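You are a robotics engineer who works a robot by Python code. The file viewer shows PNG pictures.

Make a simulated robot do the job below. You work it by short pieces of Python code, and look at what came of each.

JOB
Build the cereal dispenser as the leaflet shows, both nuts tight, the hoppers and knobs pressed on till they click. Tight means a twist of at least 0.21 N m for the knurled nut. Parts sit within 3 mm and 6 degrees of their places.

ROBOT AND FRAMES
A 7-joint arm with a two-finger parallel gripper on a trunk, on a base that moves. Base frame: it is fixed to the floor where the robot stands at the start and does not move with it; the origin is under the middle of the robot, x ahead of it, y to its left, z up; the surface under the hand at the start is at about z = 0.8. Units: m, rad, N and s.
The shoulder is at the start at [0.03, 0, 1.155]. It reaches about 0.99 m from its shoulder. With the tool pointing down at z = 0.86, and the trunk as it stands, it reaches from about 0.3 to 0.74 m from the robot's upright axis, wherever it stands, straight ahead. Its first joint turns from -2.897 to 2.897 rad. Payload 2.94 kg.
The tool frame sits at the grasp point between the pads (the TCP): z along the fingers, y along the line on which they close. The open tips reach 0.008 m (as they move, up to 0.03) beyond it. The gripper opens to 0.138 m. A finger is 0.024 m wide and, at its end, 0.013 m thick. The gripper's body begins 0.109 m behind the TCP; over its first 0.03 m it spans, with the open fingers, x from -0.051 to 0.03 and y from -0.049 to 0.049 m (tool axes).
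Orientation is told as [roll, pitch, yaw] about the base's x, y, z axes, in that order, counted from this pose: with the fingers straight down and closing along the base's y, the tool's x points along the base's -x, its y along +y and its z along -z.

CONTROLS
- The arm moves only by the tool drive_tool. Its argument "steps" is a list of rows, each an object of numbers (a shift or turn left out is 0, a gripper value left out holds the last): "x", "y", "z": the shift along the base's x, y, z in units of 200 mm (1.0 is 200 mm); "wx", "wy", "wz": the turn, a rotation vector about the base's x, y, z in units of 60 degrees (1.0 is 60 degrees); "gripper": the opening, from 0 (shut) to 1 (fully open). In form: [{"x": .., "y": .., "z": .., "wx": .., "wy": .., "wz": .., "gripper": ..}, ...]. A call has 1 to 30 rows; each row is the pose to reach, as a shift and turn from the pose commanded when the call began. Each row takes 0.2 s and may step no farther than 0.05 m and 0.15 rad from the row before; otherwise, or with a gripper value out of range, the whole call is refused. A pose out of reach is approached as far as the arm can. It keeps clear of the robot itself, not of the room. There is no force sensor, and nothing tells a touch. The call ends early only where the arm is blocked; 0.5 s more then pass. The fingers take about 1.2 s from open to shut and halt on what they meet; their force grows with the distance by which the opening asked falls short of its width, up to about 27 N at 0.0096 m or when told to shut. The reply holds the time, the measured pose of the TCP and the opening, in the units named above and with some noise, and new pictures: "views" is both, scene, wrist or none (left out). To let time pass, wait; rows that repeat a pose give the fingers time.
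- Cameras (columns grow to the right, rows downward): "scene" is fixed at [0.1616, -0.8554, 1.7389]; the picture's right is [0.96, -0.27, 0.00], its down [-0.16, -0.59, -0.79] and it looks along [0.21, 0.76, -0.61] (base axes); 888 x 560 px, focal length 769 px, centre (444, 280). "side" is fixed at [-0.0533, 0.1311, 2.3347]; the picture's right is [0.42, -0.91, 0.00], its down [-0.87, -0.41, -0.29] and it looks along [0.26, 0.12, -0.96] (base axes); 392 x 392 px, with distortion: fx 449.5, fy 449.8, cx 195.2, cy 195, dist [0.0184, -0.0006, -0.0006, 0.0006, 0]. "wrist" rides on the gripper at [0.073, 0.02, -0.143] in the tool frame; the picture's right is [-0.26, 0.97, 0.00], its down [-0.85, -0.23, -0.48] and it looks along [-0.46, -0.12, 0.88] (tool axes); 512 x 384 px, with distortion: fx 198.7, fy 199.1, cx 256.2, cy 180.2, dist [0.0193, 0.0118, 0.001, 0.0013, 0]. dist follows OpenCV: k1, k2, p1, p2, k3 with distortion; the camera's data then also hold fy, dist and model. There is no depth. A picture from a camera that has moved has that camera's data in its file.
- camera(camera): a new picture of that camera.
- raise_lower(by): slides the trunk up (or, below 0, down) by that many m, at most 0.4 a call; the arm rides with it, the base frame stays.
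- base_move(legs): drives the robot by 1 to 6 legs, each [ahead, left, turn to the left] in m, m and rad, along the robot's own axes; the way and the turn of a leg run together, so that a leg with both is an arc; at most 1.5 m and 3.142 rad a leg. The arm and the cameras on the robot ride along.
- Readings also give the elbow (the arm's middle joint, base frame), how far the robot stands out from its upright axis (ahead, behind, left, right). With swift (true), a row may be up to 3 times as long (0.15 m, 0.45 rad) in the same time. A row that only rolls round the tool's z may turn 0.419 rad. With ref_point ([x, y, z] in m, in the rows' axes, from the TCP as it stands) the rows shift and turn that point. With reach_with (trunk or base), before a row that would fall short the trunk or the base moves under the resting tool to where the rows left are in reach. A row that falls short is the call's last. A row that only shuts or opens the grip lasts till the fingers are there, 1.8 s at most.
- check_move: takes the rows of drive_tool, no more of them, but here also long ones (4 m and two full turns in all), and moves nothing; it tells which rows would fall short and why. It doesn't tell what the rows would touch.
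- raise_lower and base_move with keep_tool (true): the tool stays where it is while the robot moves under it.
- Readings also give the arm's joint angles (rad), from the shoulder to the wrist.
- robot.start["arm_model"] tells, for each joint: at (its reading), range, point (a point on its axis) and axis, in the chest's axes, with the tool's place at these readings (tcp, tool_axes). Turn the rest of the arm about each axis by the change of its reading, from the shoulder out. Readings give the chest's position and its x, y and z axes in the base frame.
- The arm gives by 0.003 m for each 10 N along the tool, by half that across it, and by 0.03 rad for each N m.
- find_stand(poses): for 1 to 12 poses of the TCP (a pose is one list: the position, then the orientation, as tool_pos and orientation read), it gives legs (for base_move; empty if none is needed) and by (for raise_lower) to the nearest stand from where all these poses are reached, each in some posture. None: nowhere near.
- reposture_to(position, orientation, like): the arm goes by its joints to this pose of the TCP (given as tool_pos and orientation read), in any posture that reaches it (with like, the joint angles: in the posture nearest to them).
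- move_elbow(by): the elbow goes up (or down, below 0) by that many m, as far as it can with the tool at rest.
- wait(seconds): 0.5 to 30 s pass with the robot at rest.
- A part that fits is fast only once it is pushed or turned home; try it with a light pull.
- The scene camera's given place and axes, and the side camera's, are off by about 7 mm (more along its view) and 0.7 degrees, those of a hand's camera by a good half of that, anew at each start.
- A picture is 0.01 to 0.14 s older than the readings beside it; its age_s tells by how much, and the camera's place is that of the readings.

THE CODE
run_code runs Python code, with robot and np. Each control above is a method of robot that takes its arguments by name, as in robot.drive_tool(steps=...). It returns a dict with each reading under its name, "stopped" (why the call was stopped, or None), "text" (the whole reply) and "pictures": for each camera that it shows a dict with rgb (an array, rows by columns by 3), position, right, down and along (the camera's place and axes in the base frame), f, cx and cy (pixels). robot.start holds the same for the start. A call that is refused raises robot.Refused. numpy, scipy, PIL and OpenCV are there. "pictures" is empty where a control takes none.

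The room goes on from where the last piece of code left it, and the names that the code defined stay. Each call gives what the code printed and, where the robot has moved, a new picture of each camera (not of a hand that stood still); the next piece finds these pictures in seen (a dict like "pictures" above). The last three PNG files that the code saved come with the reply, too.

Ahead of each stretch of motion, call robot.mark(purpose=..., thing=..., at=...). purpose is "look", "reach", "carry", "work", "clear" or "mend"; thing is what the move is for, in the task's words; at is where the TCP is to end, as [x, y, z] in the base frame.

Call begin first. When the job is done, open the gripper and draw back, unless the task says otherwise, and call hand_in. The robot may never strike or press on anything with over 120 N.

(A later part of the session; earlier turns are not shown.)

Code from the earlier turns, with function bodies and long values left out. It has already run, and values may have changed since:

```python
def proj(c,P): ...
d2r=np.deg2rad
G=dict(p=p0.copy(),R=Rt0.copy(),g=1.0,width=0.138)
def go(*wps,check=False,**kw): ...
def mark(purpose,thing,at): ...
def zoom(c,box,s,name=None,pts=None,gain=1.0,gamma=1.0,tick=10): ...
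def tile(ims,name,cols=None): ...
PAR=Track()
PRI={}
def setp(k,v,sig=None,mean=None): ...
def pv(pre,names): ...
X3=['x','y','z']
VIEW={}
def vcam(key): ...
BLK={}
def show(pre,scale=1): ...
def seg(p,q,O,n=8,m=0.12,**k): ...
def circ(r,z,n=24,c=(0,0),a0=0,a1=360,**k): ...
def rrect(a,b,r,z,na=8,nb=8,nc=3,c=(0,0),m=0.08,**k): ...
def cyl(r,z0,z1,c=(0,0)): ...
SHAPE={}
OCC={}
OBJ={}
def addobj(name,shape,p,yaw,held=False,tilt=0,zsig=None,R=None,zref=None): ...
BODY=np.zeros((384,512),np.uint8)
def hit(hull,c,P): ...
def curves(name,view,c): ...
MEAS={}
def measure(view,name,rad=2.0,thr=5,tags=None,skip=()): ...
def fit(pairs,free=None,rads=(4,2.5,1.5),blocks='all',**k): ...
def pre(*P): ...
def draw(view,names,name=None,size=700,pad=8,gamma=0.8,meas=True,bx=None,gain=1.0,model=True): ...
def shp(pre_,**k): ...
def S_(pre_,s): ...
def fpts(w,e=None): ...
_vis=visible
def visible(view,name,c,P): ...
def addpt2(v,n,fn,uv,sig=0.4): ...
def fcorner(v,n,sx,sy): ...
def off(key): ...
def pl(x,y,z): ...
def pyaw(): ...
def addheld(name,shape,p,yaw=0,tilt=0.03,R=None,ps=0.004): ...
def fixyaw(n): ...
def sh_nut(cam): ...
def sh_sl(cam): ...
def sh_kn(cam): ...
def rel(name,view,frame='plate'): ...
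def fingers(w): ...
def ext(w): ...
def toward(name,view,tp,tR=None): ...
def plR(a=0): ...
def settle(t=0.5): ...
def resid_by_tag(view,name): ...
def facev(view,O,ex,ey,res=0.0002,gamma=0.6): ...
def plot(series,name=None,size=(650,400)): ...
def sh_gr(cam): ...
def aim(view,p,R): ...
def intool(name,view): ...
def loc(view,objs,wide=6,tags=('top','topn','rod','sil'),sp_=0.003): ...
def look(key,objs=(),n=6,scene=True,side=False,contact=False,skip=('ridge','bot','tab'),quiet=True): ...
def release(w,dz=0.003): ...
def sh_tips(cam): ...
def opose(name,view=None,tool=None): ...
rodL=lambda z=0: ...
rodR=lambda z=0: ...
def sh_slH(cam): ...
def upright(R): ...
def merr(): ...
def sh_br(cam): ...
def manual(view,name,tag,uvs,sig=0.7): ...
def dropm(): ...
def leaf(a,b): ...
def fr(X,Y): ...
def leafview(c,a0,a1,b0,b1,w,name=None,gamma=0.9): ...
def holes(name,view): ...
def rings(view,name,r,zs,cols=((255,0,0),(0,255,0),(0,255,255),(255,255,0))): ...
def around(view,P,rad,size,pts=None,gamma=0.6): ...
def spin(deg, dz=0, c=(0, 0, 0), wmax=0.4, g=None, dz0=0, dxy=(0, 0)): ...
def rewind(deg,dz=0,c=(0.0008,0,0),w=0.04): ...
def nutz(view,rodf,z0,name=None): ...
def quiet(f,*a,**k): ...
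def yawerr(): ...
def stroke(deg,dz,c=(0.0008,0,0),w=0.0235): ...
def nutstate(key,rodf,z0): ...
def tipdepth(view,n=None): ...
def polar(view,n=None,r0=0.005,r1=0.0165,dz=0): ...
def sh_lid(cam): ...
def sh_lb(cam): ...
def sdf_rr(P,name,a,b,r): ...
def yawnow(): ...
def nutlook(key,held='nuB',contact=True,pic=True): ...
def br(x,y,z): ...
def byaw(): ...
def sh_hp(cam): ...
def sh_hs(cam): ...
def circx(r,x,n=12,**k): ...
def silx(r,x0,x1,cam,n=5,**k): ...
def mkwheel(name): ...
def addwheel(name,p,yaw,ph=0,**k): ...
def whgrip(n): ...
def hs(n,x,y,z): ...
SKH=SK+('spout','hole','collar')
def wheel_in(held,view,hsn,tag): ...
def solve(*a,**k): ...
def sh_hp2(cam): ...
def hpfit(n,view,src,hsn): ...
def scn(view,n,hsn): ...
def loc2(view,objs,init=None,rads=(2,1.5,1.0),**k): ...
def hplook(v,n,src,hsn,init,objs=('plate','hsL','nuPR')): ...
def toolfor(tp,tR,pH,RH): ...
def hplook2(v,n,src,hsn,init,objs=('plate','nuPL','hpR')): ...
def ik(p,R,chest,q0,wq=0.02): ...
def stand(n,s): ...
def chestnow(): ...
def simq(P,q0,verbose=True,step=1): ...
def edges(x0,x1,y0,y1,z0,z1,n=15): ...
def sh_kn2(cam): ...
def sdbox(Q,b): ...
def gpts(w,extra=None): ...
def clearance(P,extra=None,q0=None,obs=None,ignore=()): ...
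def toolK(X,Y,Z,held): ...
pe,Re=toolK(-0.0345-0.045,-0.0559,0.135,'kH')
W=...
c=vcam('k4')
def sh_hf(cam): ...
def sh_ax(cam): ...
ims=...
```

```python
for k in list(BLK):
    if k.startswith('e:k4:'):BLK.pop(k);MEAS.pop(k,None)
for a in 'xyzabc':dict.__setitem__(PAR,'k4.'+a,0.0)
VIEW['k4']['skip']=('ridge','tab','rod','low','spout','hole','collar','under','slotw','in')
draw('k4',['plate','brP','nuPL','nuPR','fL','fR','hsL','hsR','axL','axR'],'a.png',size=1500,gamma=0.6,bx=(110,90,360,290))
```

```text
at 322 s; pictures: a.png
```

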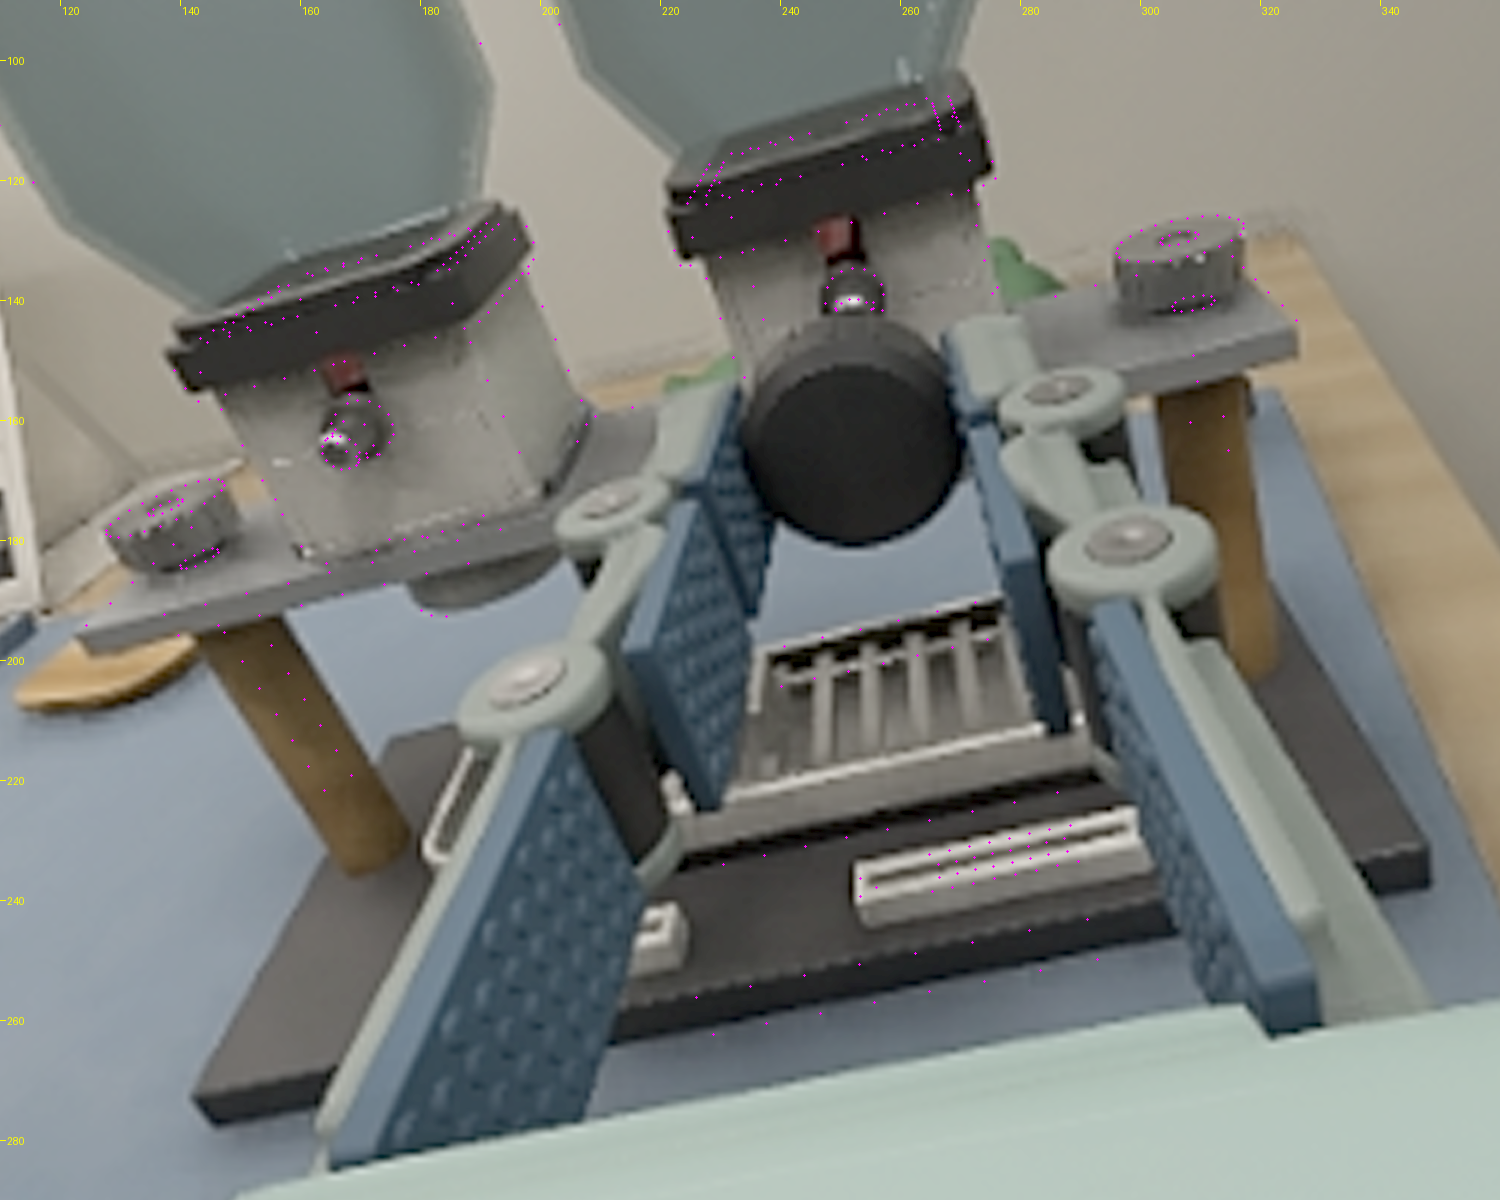

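```python
import cv2
MK=np.zeros((384,512),np.uint8)
for poly in([(218,154),(234,151),(240,178),(236,212),(232,227),(224,228),(224,238),(215,244),(206,282),(160,292),(162,275),(192,216),(184,208),(192,198),(205,194),(207,184),(200,178),(206,170),(218,166)],
            [(265,143),(282,140),(283,150),(298,152),(299,172),(314,178),(315,196),(351,258),(320,266),(303,245),(293,215),(284,214),(272,185),(268,170)]):
    cv2.fillPoly(MK,[np.array(poly,np.int32)],1)
MKF=cv2.dilate(MK,np.ones((5,5),np.uint8))
MKK=MKF.copy();cv2.circle(MKK,(252,162),22,1,-1)
_vis0=globals().get('_vis0',_vis)
def _vis(view,name,c,P):
    V=VIEW[view]
    if 'mask' not in V:return _vis0(view,name,c,P)
    uv=proj(c,P);h,w=c['rgb'].shape[:2];ok=(uv[:,0]>3)&(uv[:,0]<w-4)&(uv[:,1]>3)&(uv[:,1]<h-4)&((P-c['position'])@c['along']>0.02)
    iy,ix=np.clip(uv[:,1],0,383).round().astype(int),np.clip(uv[:,0],0,511).round().astype(int)
    ok&=BODY[iy,ix]==0
    if not OBJ[name]['held']:ok&=V['mask'][iy,ix]==0
    for o in V.get('objs',[]):
        if OBJ[o]['shape'] in OCC and not OBJ[o]['held'] and not OBJ[name]['held']:
            p,R=opose(o,view)
            for hh in OCC[OBJ[o]['shape']](o==name): ok&=~hit(hh@R.T+p,c['position'],P)
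    return ok
VIEW['k4']['mask']=MKK;VIEW['k4']['objs']=['plate','brP','hsL','hsR','trayP']
VIEW['k4']['skip']=('ridge','tab','rod','spout','hole','big','collar','under','slotw','in','throat','rim','rin','rout')
def sh_bf(cam):
    a,b,t=S_('BR','a b t')
    return [rrect(a,b,0,0,6,30,0,m=0.05,face=-1,tag='top',sig=0.4),rrect(a,b,0,-t,6,30,0,m=0.05,face=1,tag='low',sig=0.4)]+[seg((-a,s*b,-t),(-a,s*b,0),(0,s,0),2,0.35,tag='bend',sig=0.4) for s in(1,-1)]
SHAPE['bridgeF']=sh_bf;addobj('brF','bridgeF',opose('brP')[0],np.degrees(PAR['brP.c']),zsig=0.0005)
def sh_hv(cam):
    return [c for c in sh_hs(cam) if c['tag']=='vert']
def sh_hv(cam):
    a,b,h,zb=S_('HS','a b h zb');L=[];fx=[cam[0]>a,cam[0]<-a];fy=[cam[1]>b,cam[1]<-b]
    for i,s in enumerate((1,-1)):
        for j,u in enumerate((1,-1)):
            L.append(seg((s*a,u*b,zb+.008),(s*a,u*b,h-.014),(0,u,0) if fx[i] else (s,0,0),6,0.05,tag='vert' if fx[i]!=fy[j] else 'no',sig=0.4))
    return L
SHAPE['hsV']=sh_hv
for a,b in(('vL','hsL'),('vR','hsR')):addobj(a,'hsV',opose(b)[0],np.degrees(PAR[b+'.c']),zsig=0.0005)
VIEW['k4']['skip']+=('no',)
for a in 'xyz':PRI['k4.'+a]=(0,0.0015)
prs=[('k4',o) for o in('plate','brF','fL','fR','vL','vR','lid1','lid2')]
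fit(prs,free=pre('k4.'),rads=(3,2,1.5),thr=4,blocks=None);show('k4.')
draw('k4',[o for _,o in prs]+['axL','axR'],'a.png',size=1500,gamma=0.6,bx=(110,90,360,290))
for k in BLK:
    if k.startswith('e:k4:'):
        o=k.split(':')[2];C,p,R=curves(o,'k4',vcam('k4'));tg=np.concatenate([[cu['tag']]*len(cu['P']) for cu in C])[MEAS[k][0]];r_=BLK[k]()*MEAS[k][3]
        print(o,{t:(int((tg==t).sum()),round(float(np.median(r_[tg==t])),2),round(float(np.std(r_[tg==t])),2)) for t in set(tg)})
```

```text
k4/plate:77,0.11 k4/brF:34,0.78 k4/fL:35,0.38 k4/fR:27,0.41 k4/vL:12,0.15 k4/vR:7,0.58 k4/lid1:24,0.14 k4/lid2:32,0.30
k4. x=-0.0006(0.0001) y=-0.0008(0.0001) z=-0.0010(0.0001) a=-0.0010(0.0004) b=-0.0019(0.0008) c=-0.0016(0.0006)
plate {np.str_('topn'): (10, -0.15, 0.14), np.str_('top'): (21, 0.12, 0.49), np.str_('slot'): (19, 0.01, 0.17), np.str_('bot'): (9, 0.29, 0.11), np.str_('slotin'): (18, 0.02, 0.33)}
brF {np.str_('bend'): (4, 0.22, 0.2), np.str_('low'): (13, -1.11, 0.09), np.str_('top'): (17, 0.19, 0.62)}
fL {np.str_('bsil'): (12, 0.2, 0.43), np.str_('foot'): (19, 0.45, 0.55), np.str_('cvert'): (4, 0.01, 0.13)}
fR {np.str_('bsil'): (12, -0.42, 0.7), np.str_('foot'): (11, 0.03, 0.29), np.str_('cvert'): (4, 0.07, 0.51)}
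vL {np.str_('vert'): (12, 0.1, 0.15)}
vR {np.str_('vert'): (7, -0.38, 0.56)}
lid1 {np.str_('topn'): (17, -0.0, 0.25), np.str_('top'): (7, -0.04, 0.27)}
lid2 {np.str_('ksil'): (3, -0.89, 0.34), np.str_('topn'): (12, -0.35, 0.06), np.str_('top'): (12, 0.12, 0.45), np.str_('knob'): (5, 0.31, 0.02)}
at 322 s; pictures: a.png
```

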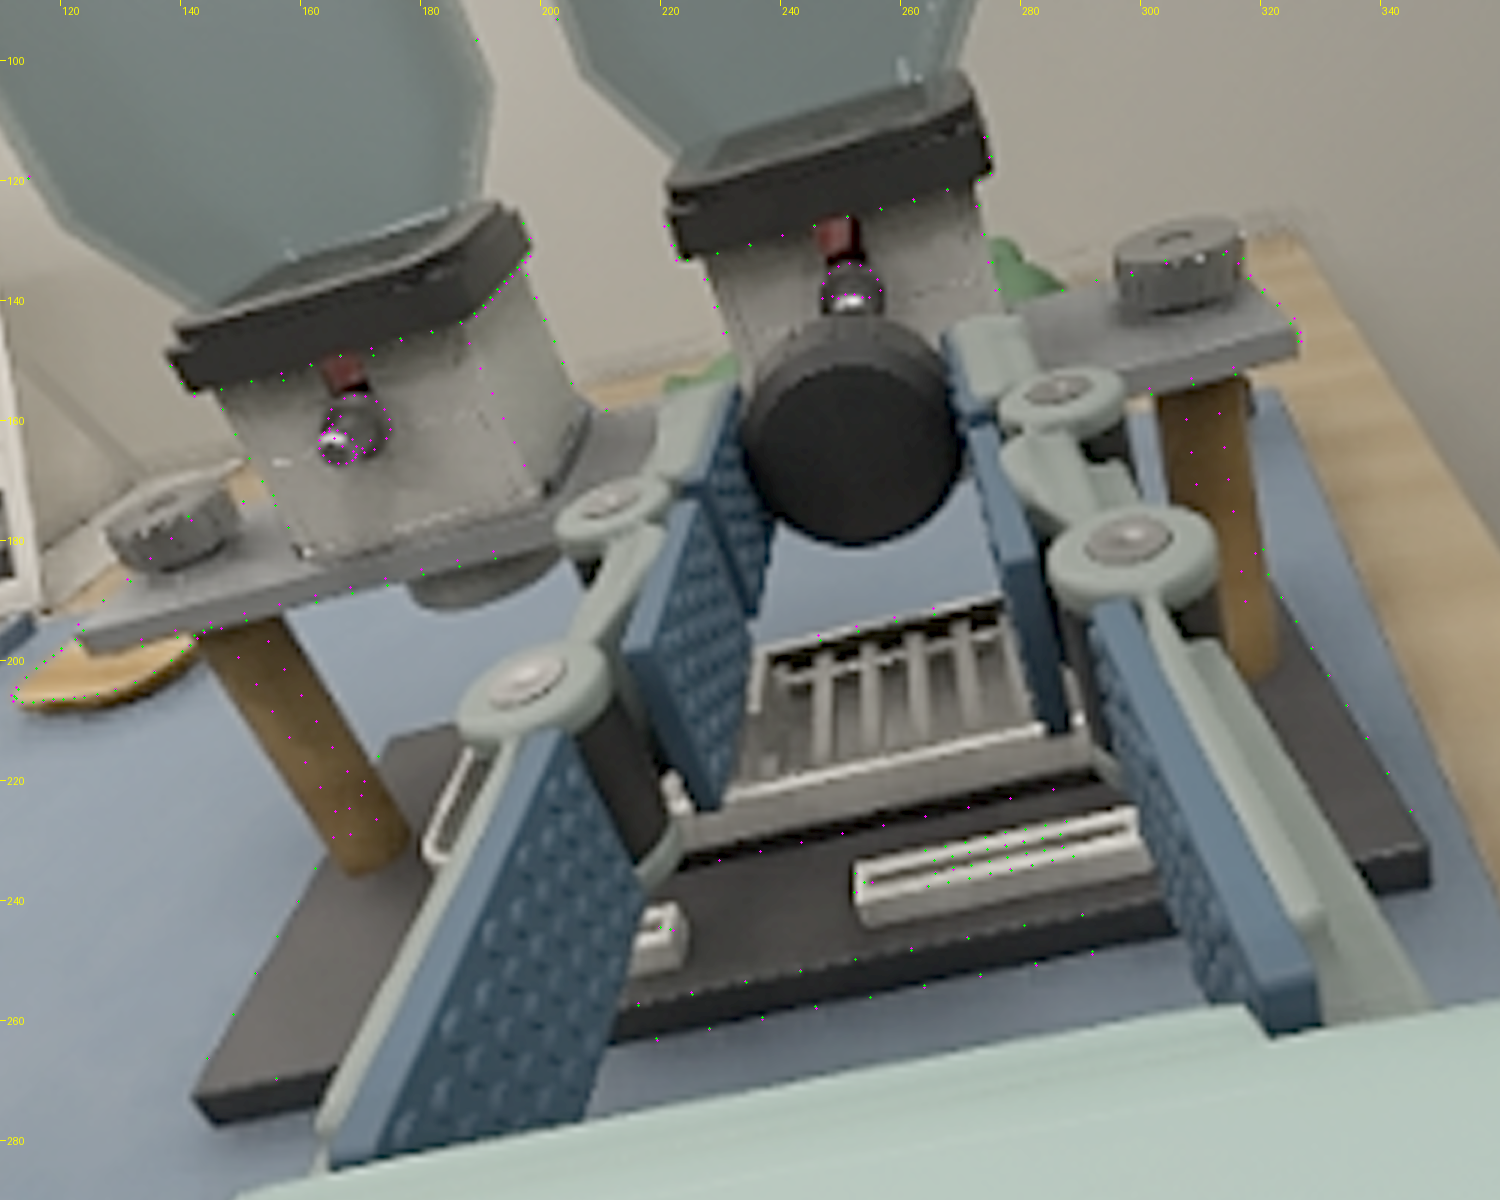

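```python
def sh_ax(cam):
    r,cr,cx,cw=S_('AX','r cr cx cw')
    return [circx(r,0,14,tag='tip',face=-1,pol=-1,sig=0.5),silx(r,0,cx*0.7,cam,3,tag='shaft',pol=-1,sig=0.6),circx(cr,cx,20,face=-1,pol=-1,tag='col',sig=0.3),circx(cr,cx+cw,20,face=1,pol=-1,tag='coln',sig=0.3)]
SHAPE['axle']=sh_ax
def sh_kn3(cam):
    r,r1,h,h2,h3=S_('K2','r r1 h h2 h3')
    el=np.arctan2(cam[2]-h,np.hypot(*cam[:2]));steep=el>d2r(55)
    return [circ(r,h2,24,face=-1,pol=-1,tag='far' if steep else 'bot',sig=0.3),circ(r1,h,24,face=-1,pol=-1,tag='flatf' if not steep else 'bot',sig=0.4),circ(r1,h,24,face=1,pol=-1,tag='flatn',sig=0.4),
            circ(r,h2,24,face=1,pol=-1,tag='edge',sig=0.6),circ(r,h3,24,face=1,pol=0,tag='under_',sig=0.4)]
SHAPE['knob3']=sh_kn3
BLK.pop('e:k3:kH',None)
addheld('kI','knob3',[0.0015,0.0,0.0347],tilt=0.005,ps=0.0005);fixyaw('kI');setp('kI.z',0.0347,0.0007)
VIEW['k4S']['objs']=[];VIEW['k4S']['skip']=('bot',)
for n in('axL','axR'):
    for a in 'xy':PRI[n+'.'+a]=(PAR[n+'.'+a],0.002)
    PRI[n+'.z']=(PAR[n+'.z'],0.001)
for k in('e:k4:brF','e:k4:lid2'):BLK.pop(k)
prs=[(v,o) for v in('k4','k4S') for o in('axR','axL','kI')]
VIEW['k4']['skip']+=('bot',)
MKs=MKF.copy();cv2.circle(MKs,(252,162),20,1,-1);VIEW['k4']['mask']=MKs
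fit(prs,free=pre('k4.','axR','axL','kI.','AX.'),rads=(1.5,1.2,1.0),thr=3);show('k4.');show('AX.');show('kI.')
print('axR',rel('axR','k4')[0],'axL',rel('axL','k4')[0],'knob',rel('kI','k4')[0],plR().T@opose('kI','k4')[1][:,2])
tile([draw(v,[o],pad=6,size=500,gamma=0.6) for v,o in prs],'a.png',cols=3)
```

```text
k4/axR:10,0.51 k4/axL:18,0.09 k4/kI:39,0.17 k4S/axR:27,0.16 k4S/axL:26,0.13 k4S/kI:25,0.28
k4. x=-0.0005(0.0002) y=-0.0007(0.0001) z=-0.0011(0.0001) a=-0.0015(0.0005) b=-0.0023(0.0008) c=-0.0009(0.0009)
AX. r=0.0036(0.0002) cr=0.0069(0.0001) cx=0.0105(0.0005) cw=0.0036(0.0004)
kI. x=0.0015(0.0002) y=-0.0001(0.0001) z=0.0349(0.0003) c=0.0000(0.0000) a=-0.0004(0.0048) b=0.0023(0.0045)
axR [-0.0341 -0.0553  0.1335] axL [-0.0331  0.0564  0.1339] knob [-0.0802 -0.0563  0.1345] [-1.      0.0024 -0.0037]
at 322 s; pictures: a.png
```

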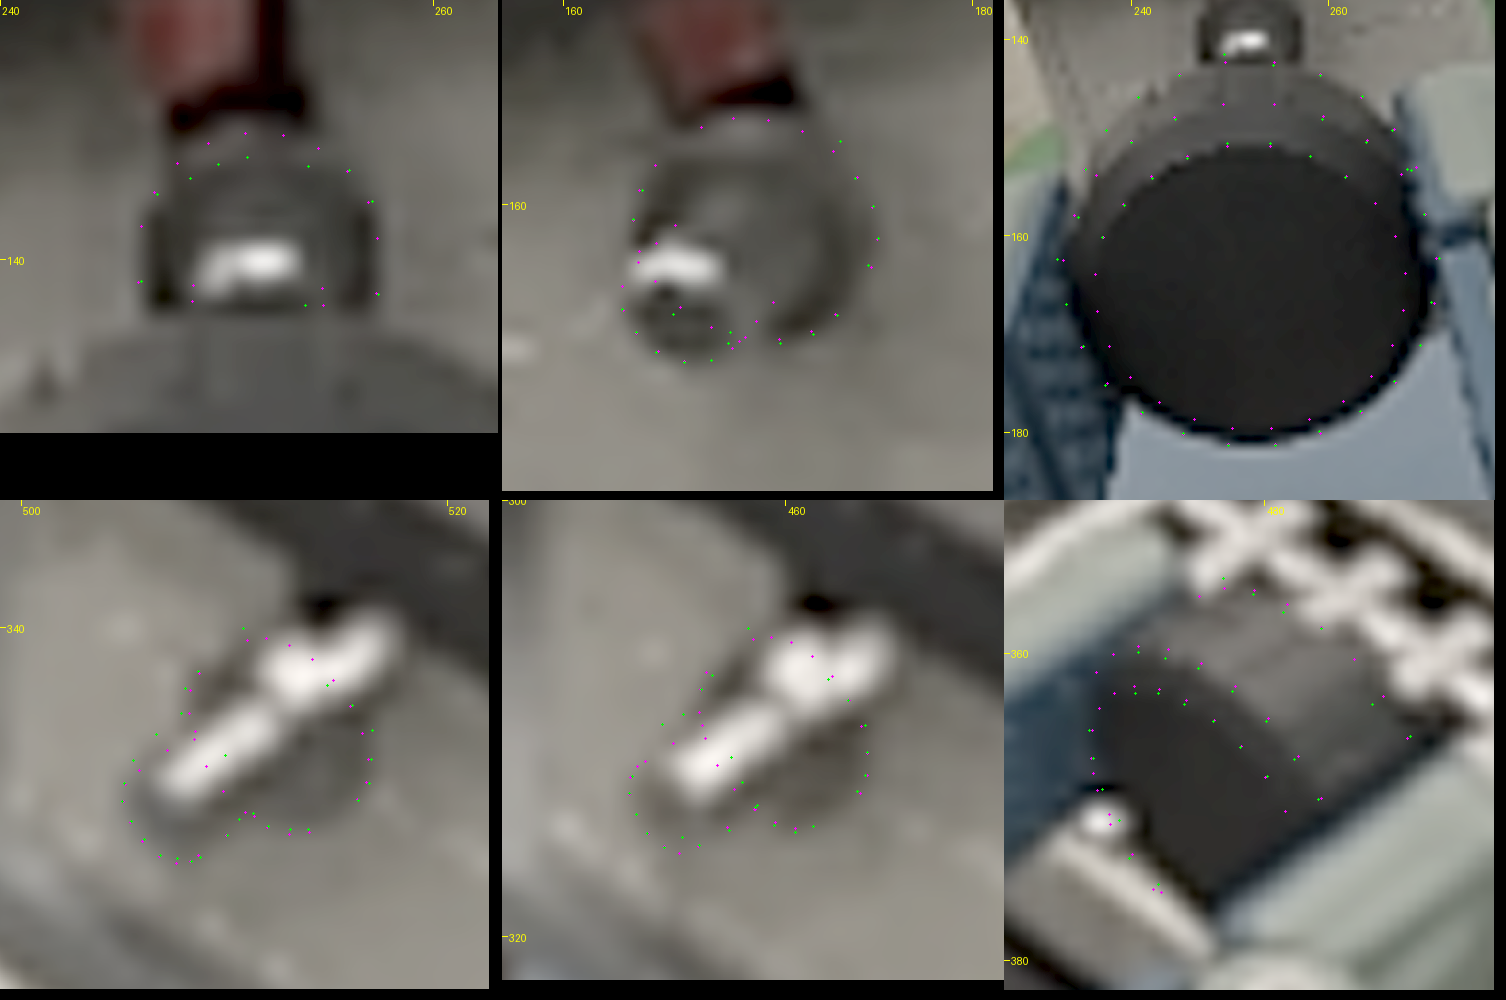

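```python
def sh_ax(cam):
    r,cr,cx,cw=S_('AX','r cr cx cw')
    return [circx(r,0,14,tag='tip',face=-1,pol=-1,sig=0.5),silx(r,0,cx*0.7,cam,3,tag='shaft',pol=-1,sig=0.6),circx(cr,cx,20,face=-1,pol=-1,tag='col',sig=0.3),circx(cr,cx,20,face=1,pol=-1,tag='colf',sig=0.3),circx(cr,cx+cw,20,face=1,pol=-1,tag='coln',sig=0.3)]
SHAPE['axle']=sh_ax
for k in list(BLK):
    if k.endswith(':axL') or k.endswith(':axR'):BLK.pop(k)
VIEW['k4']['skip']+=('coln',);VIEW['k4S']['skip']+=('colf',)
fit(prs,free=pre('k4.','axR','axL','kI.','AX.'),rads=(1.5,1.2,1.0),thr=2.5);show('k4.');show('AX.');show('kI.')
print('axR',rel('axR','k4')[0],'axL',rel('axL','k4')[0],'knob',rel('kI','k4')[0],plR().T@opose('kI','k4')[1][:,2])
tile([draw(v,[o],pad=6,size=500,gamma=0.6) for v,o in prs],'a.png',cols=3)
# calibrate the landmarks in this view
for n in('fL','fR','vL','vR'):
    for a in 'xyz':PRI[n+'.'+a]=(PAR[n+'.'+a],0.0007)
    PRI[n+'.c']=(PAR[n+'.c'],0.01)
fit([('k4',o) for o in('fL','fR','vL','vR')],free=pre('fL','fR','vL','vR'),rads=(1.5,1.2),thr=4)
for n in('fL','fR','vL','vR'):print(n,rel(n,'k4'))
```

```text
k4/axR:12,0.32 k4/axL:22,0.09 k4/kI:39,0.17 k4S/axR:27,0.18 k4S/axL:26,0.13 k4S/kI:25,0.28
k4. x=-0.0005(0.0002) y=-0.0007(0.0001) z=-0.0011(0.0001) a=-0.0015(0.0005) b=-0.0023(0.0008) c=-0.0008(0.0009)
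AX. r=0.0033(0.0002) cr=0.0069(0.0001) cx=0.0105(0.0004) cw=0.0037(0.0004)
kI. x=0.0016(0.0002) y=-0.0001(0.0001) z=0.0349(0.0003) c=0.0000(0.0000) a=-0.0004(0.0048) b=0.0023(0.0045)
axR [-0.0345 -0.0555  0.1339] axL [-0.0329  0.0567  0.1334] knob [-0.0802 -0.0563  0.1345] [-1.      0.0024 -0.0037]
k4/fL:33,0.14 k4/fR:26,0.15 k4/vL:12,0.07 k4/vR:7,0.10
fL (array([0.0081, 0.0558, 0.1506]), array([0.6749, 0.    , 0.    ]))
fR (array([ 0.0074, -0.0562,  0.1507]), array([-0.0375,  0.    ,  0.    ]))
vL (array([0.0082, 0.0557, 0.0813]), array([0.608, 0.   , 0.   ]))
vR (array([ 0.0072, -0.0563,  0.0814]), array([-0.0181,  0.    ,  0.    ]))
at 322 s; pictures: a.png
```

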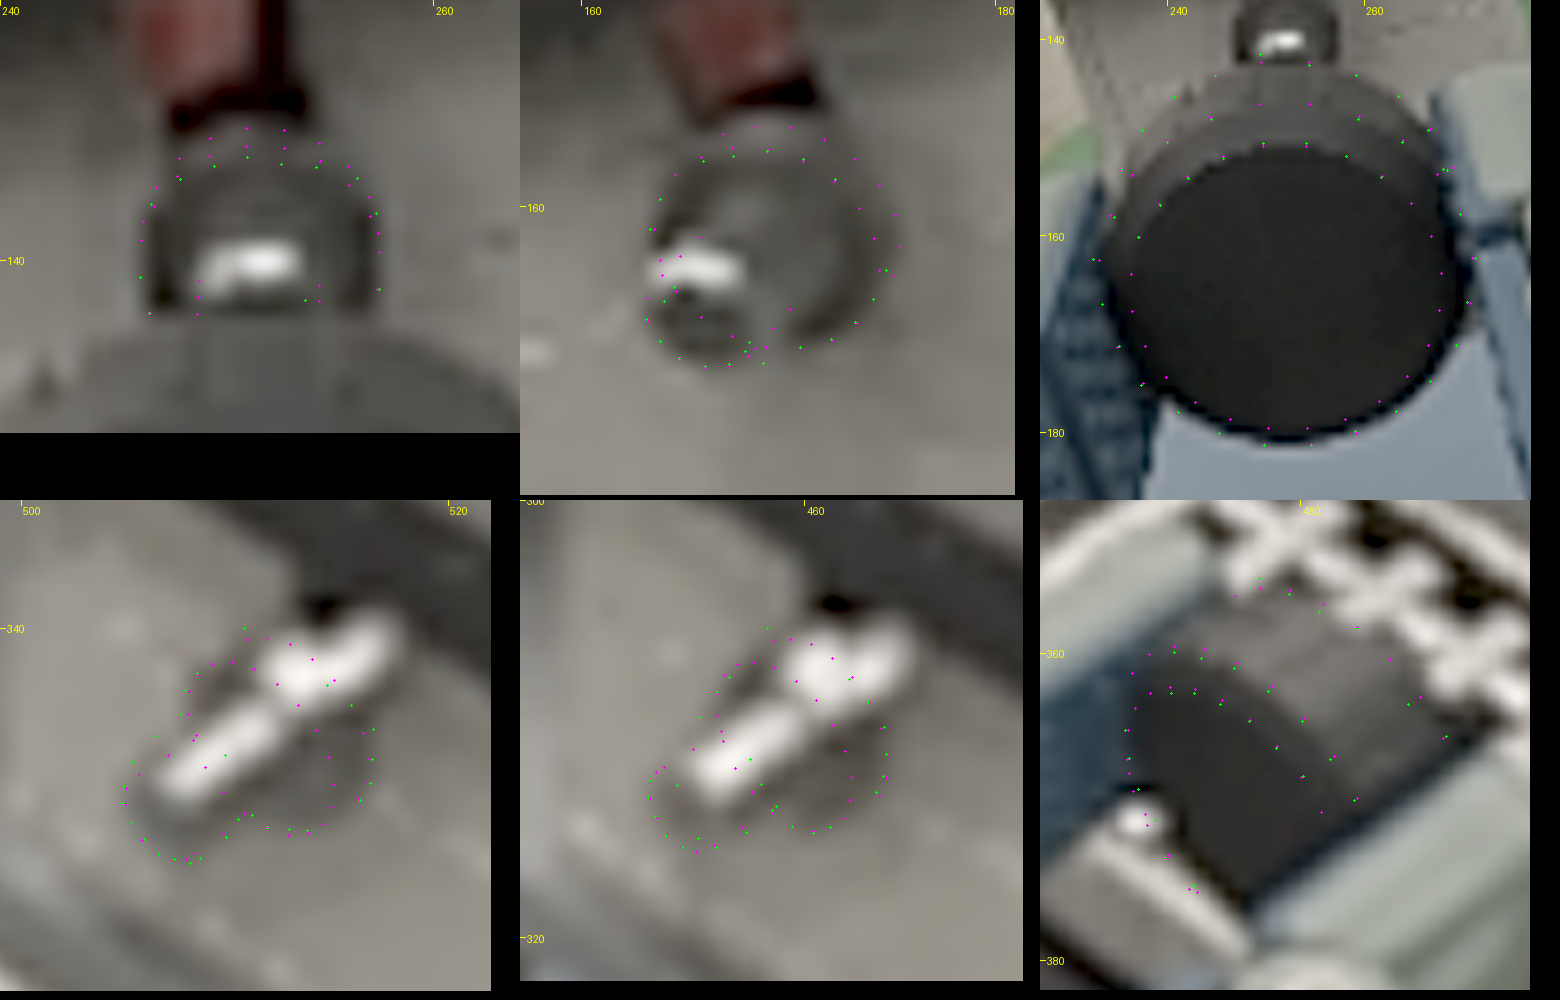

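```python
AXR=np.array([-0.0344,-0.0555,0.1337]);AXL=np.array([-0.0331,0.0564,0.1337])
SKF=VIEW['k4']['skip']
def flook(v,src,init,axn,marks=('plate','fL','fR','vL','vR','lid1'),contact=False,pic=True,rads=(2.5,1.5,1.2)):
    look(v,['plate','brP','hsL','hsR','trayP'],skip=SKF,contact=contact);VIEW[v]['mask']=MKK;VIEW[v+'S']['objs']=[];VIEW[v+'S']['skip']=('bot','colf')
    for a in 'xyzabc':dict.__setitem__(PAR,v+'.'+a,PAR[init+'.'+a])
    for a in 'xyz':PRI[v+'.'+a]=(0,0.002)
    for a in 'abc':PRI[v+'.'+a]=(0,0.002)
    n=v+'k';addheld(n,'knob3',pv(src+'.',X3),tilt=0.01,ps=0.001);fixyaw(n)
    for a in 'ab':setp(n+'.'+a,PAR[src+'.'+a],0.02)
    fit([(v,o) for o in marks],free=pre(v+'.'),rads=rads,thr=4,blocks=None);show(v+'.')
    fit([(v,n)],free=pre(n),rads=(2,1.2),thr=3,blocks=None);show(n)
    p,R=opose(n,v);print('knob',rel(n,v)[0],'axis',(plR().T@R[:,2]).round(4),'err(plate mm)',(plR().T@merr()).round(1))
    measure(v+'S',n,1.5,thr=3);k='e:%sS:%s'%(v,n)
    if k in BLK:
        N=MEAS[k][2];r=BLK[k]()*MEAS[k][3];w=np.ones(len(r))
        for _ in range(6):
            s=np.linalg.lstsq(N*w[:,None],-r*w,rcond=None)[0];w=1/np.sqrt(1+((N@s+r)/0.2)**2)
        print('scene offset px',s.round(2),len(r));BLK.pop(k)
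    if pic:
        c=vcam(v+'S');u=proj(c,opose(axn)[0][None])[0]
        tile([draw(v,list(marks)+[n],size=800,gamma=0.6,bx=(130,0,370,240)),draw(v+'S',[n,axn],size=800,gamma=0.6,bx=(u[0]-30,u[1]-28,u[0]+30,u[1]+32))],'a.png')
    return n
d=AXR-[0.003,0,0]-rel('kI','k4')[0];print(d)
go(dict(p=G['p']+plR()@d),v=0.06)
flook('k5','kI','k4','axR')
```

```text
[ 0.0428  0.0008 -0.0008]
t 323.1 stop None | p [ 0.4531 -0.0611  0.9547] ypr [  54.51  -89.9  -153.85] | err mm [ 1.6  2.  -0.3] deg [0.   0.09 0.12] | w 0.0333 | q [-1.492, 1.044, 0.007, 2.267, -2.142, 1.669, 0.138] chest z 1.1543
k5 mean err [ 1.1  0.1 -0. ] [-0.03  0.11  0.  ]
k5/plate:54,0.15 k5/fL:32,0.12 k5/fR:21,0.18 k5/vL:12,0.10
k5. x=-0.0004(0.0002) y=-0.0009(0.0001) z=-0.0009(0.0001) a=-0.0012(0.0007) b=-0.0009(0.0010) c=0.0007(0.0013)
k5/k5k:35,0.16
k5k .x=0.0014(0.0003) .y=-0.0003(0.0003) .z=0.0352(0.0006) .c=0.0000(0.0000) .a=-0.0094(0.0146) .b=0.0003(0.0119)
knob [-0.0369 -0.0557  0.1334] axis [-1.     -0.0078 -0.0015] err(plate mm) [ 1.  -0.4 -0. ]
scene offset px [-0.33  0.05] 26
at 323 s; pictures: scene, wrist, side, a.png
```

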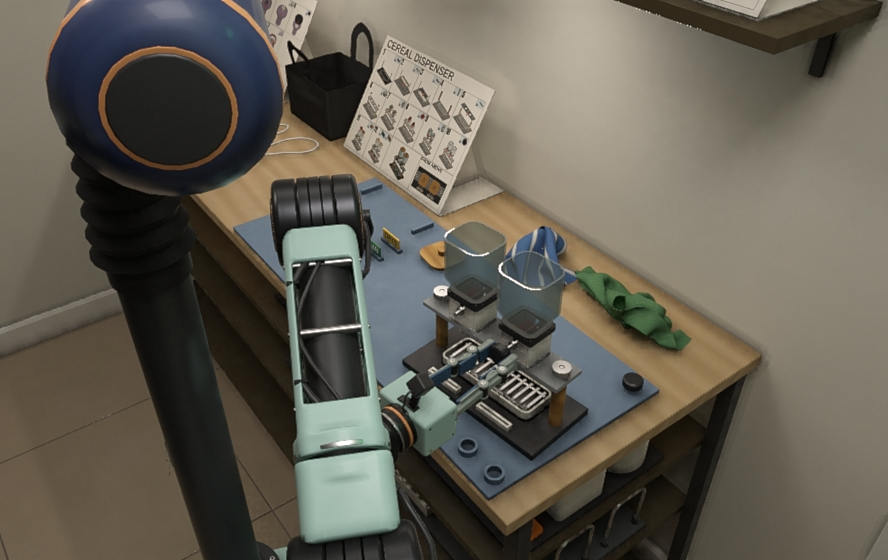

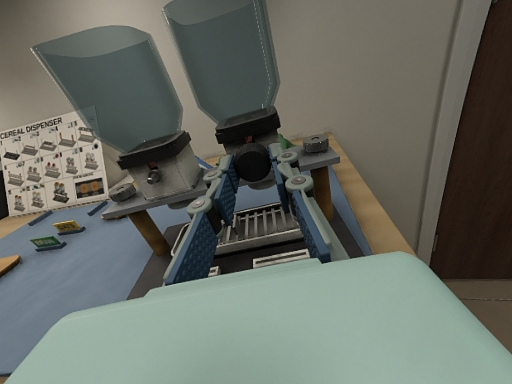

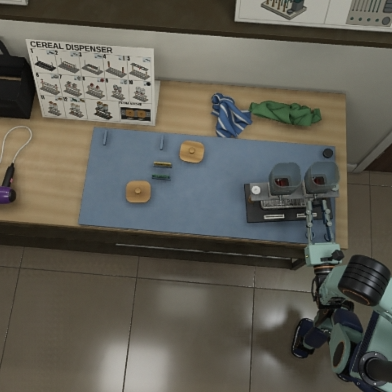

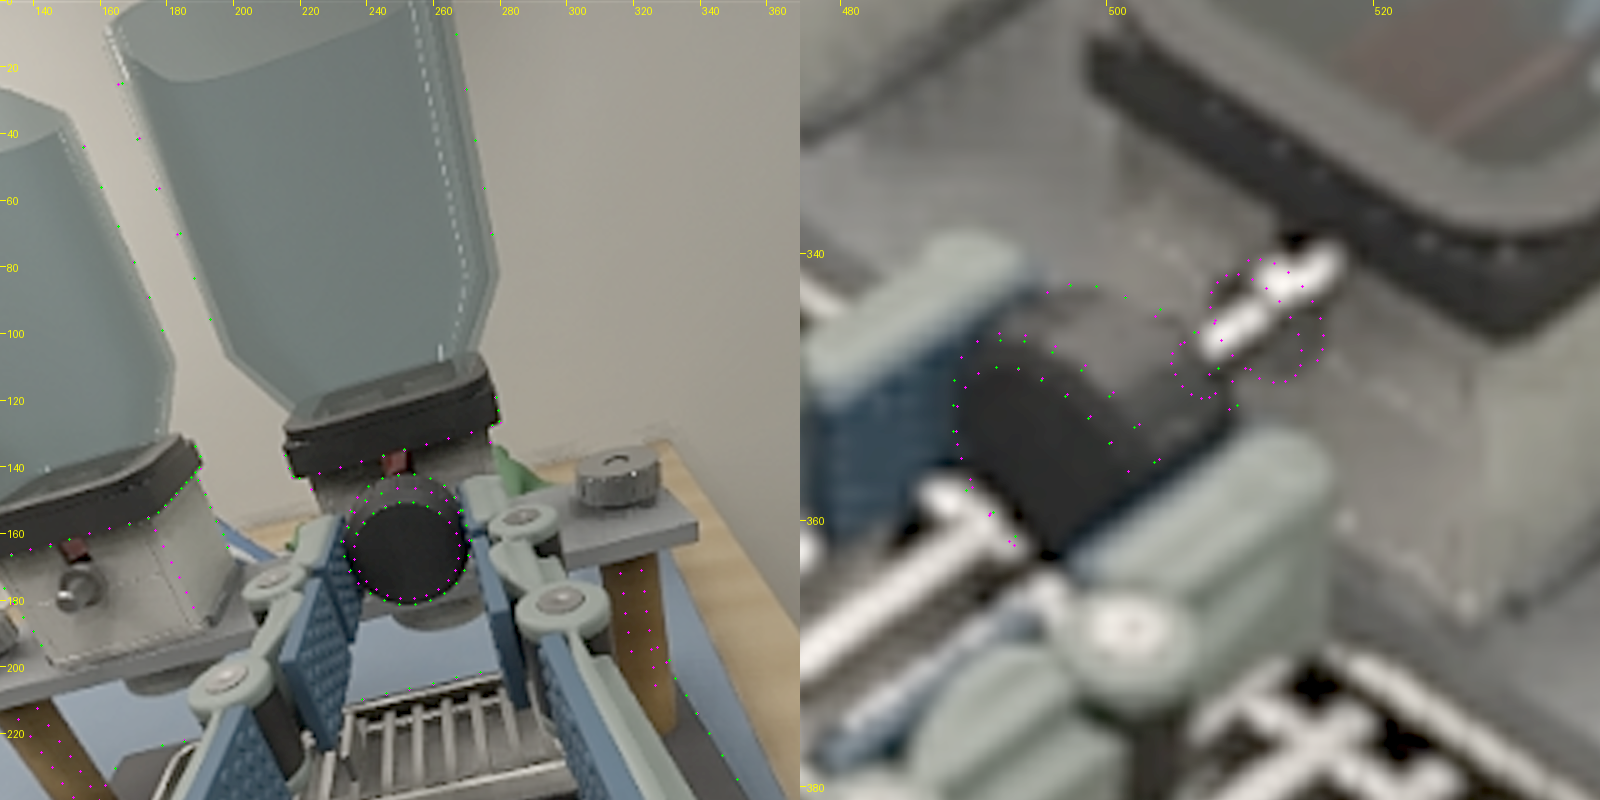

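```python
mark('work','knob',G['p']+plR()@np.array([0.015,0,0]))
go(dict(p=G['p']+plR()@np.array([0.007,0,0.0001])),v=0.015)
LM=('plate','fL','vL','lid1')
def unit(v,fn='fR'):
    n=v+'f';addobj(n,'hopF',opose(fn)[0],np.degrees(PAR[fn+'.c']),zsig=0.003,tilt=0.05)
    sk=VIEW[v]['skip']
    fit([(v,n),(v+'S',n)],free=pre(n),rads=(3,2,1.2),thr=4,blocks=None);a,b=rel(n,v),rel(fn,v);print('hopper moved mm',((a[0]-b[0])*1000).round(1),'deg',(a[1]-b[1]).round(2))
    for k in('e:%s:%s'%(v,n),'e:%sS:%s'%(v,n)):BLK.pop(k,None)
flook('k6','kI','k5','axR',marks=LM,contact=True);unit('k6')
```

```text
t 324.0 stop None | p [ 0.457  -0.0576  0.9555] ypr [  57.83  -89.81 -150.49] | err mm [-0.6  2.2  0.4] deg [0.08 0.05 0.08] | w 0.0333 | q [-1.484, 1.044, -0.002, 2.255, -2.155, 1.656, 0.133] chest z 1.1543
k6 mean err [ 0.1  0.4 -0.3] [-0.02  0.13 -0.04]
k6/plate:36,0.11 k6/fL:30,0.17 k6/vL:12,0.11
k6. x=-0.0005(0.0002) y=-0.0017(0.0002) z=-0.0010(0.0001) a=-0.0004(0.0010) b=-0.0015(0.0010) c=0.0014(0.0015)
k6/k6k:36,0.18
k6k .x=0.0015(0.0003) .y=-0.0003(0.0003) .z=0.0350(0.0006) .c=0.0000(0.0000) .a=-0.0103(0.0147) .b=0.0008(0.0119)
knob [-0.0307 -0.0558  0.1332] axis [-1.     -0.0086 -0.0027] err(plate mm) [ 0.3  0.3 -0.3]
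scene offset px [-0.25  0.01] 25
k6/k6f:20,0.17 k6S/k6f:29,0.16
hopper moved mm [ 0.2  0.2 -0.2] deg [1.   0.63 0.33]
at 324 s; pictures: scene, wrist, side, a.png
```

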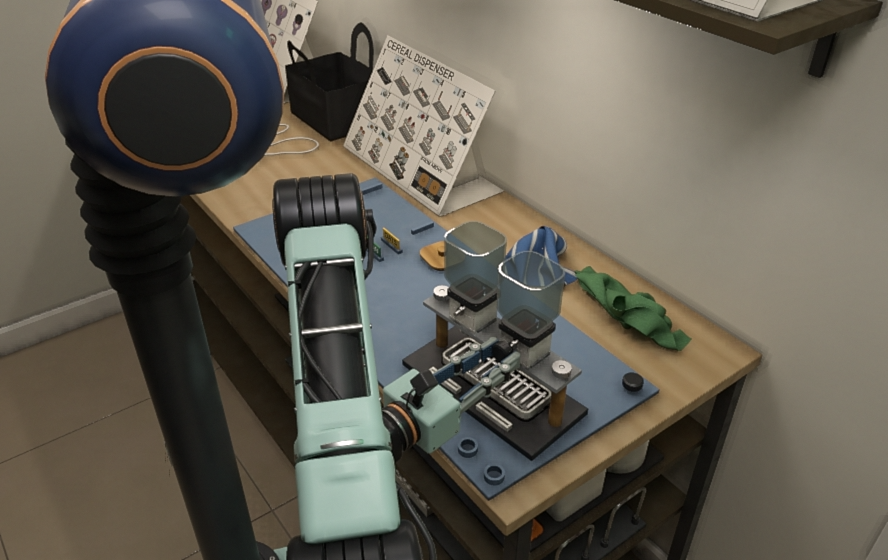

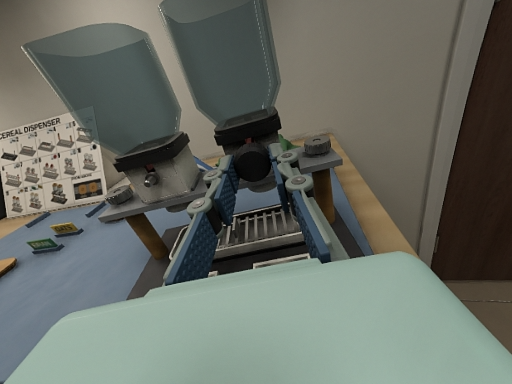

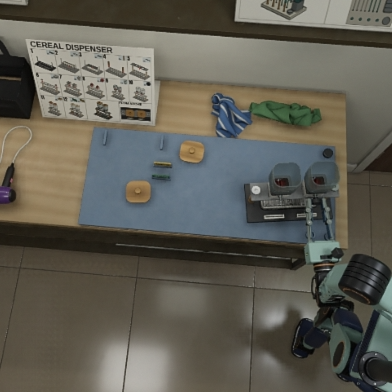

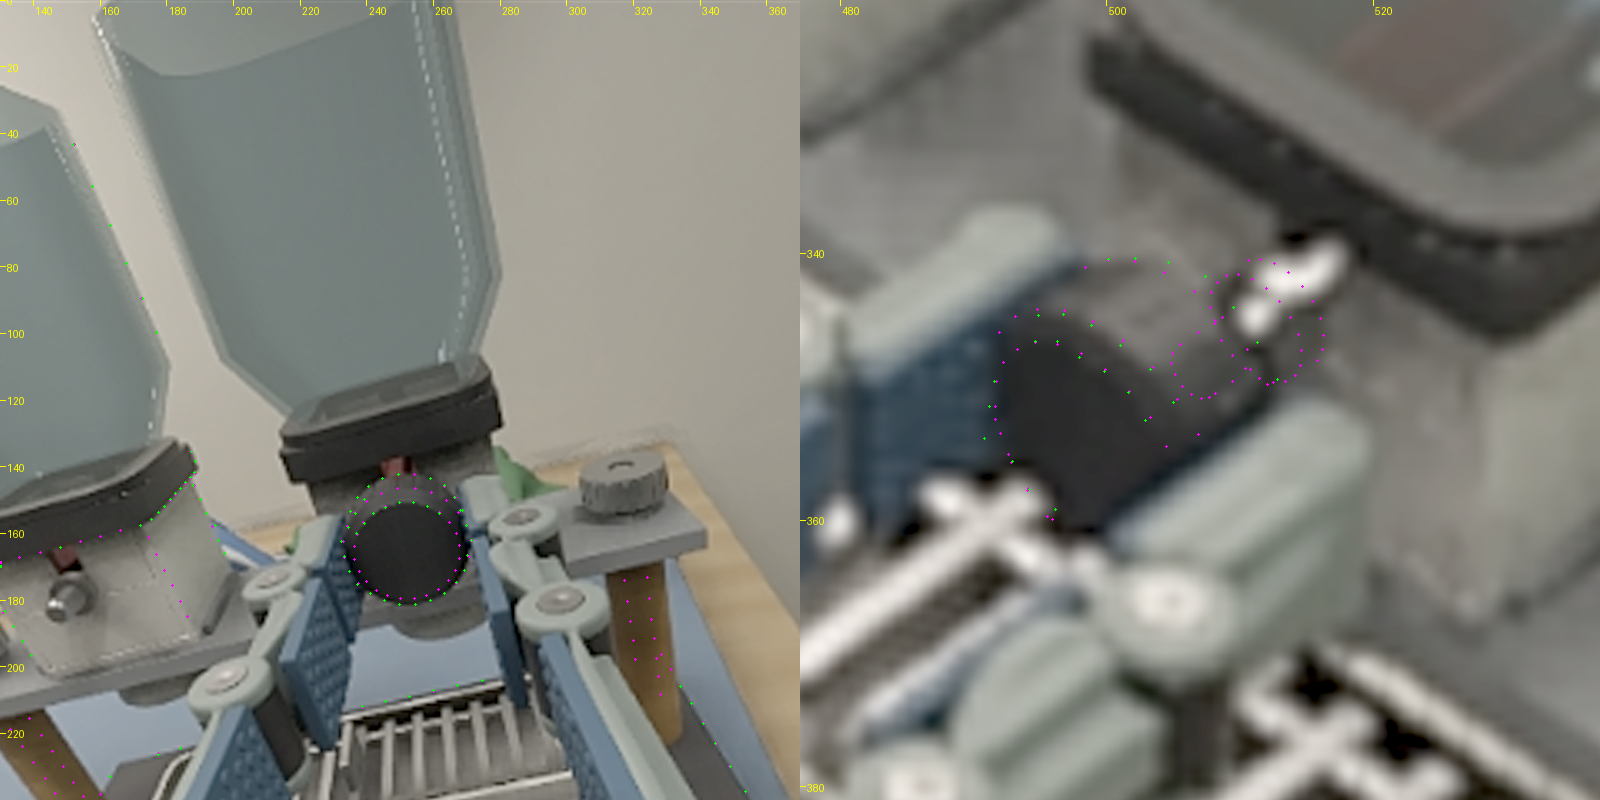

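```python
go(dict(p=G['p']+plR()@np.array([0.009,0,0.0])),v=0.015)
flook('k7','kI','k6','axR',marks=LM,contact=True);unit('k7')
def sdiff(v1,v2,bx,s=8):
    a,b=[vcam(v)['rgb'].astype(float) for v in(v1,v2)]
    c=dict(vcam(v1));c['rgb']=np.clip(128+2*(b*a.mean()/b.mean()-a),0,255).astype(np.uint8)
    return tile([zoom(vcam(v1),bx,s,gamma=0.7),zoom(vcam(v2),bx,s,gamma=0.7),zoom(c,bx,s)],'b.png',cols=3)
sdiff('k6S','k7S',(485,240,575,380),6)
```

```text
t 325.1 stop None | p [ 0.4657 -0.0557  0.9554] ypr [  79.56  -89.87 -128.65] | err mm [ 0.2 -0.1  0.3] deg [ 0.04  0.13 -0.03] | w 0.0333 | q [-1.473, 1.042, -0.014, 2.243, -2.175, 1.642, 0.126] chest z 1.1543
k7 mean err [-0.1 -0.5  0.1] [-0.02  0.16 -0.02]
k7/plate:18,0.07 k7/fL:33,0.21 k7/vL:12,0.11
k7. x=-0.0008(0.0003) y=-0.0014(0.0003) z=-0.0011(0.0001) a=-0.0003(0.0011) b=-0.0029(0.0010) c=0.0004(0.0018)
k7/k7k:31,0.14
k7k .x=0.0015(0.0003) .y=-0.0003(0.0003) .z=0.0351(0.0006) .c=0.0000(0.0000) .a=-0.0075(0.0151) .b=0.0002(0.0125)
knob [-0.0224 -0.0562  0.1336] axis [-1.     -0.0053 -0.0029] err(plate mm) [-0.3 -0.4  0.1]
scene offset px [0.01 0.36] 24
k7/k7f:20,0.17 k7S/k7f:27,0.14
hopper moved mm [ 1.1 -0.   0.1] deg [0.78 0.31 0.2 ]
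at 325 s; pictures: scene, wrist, side, a.png, b.png
```

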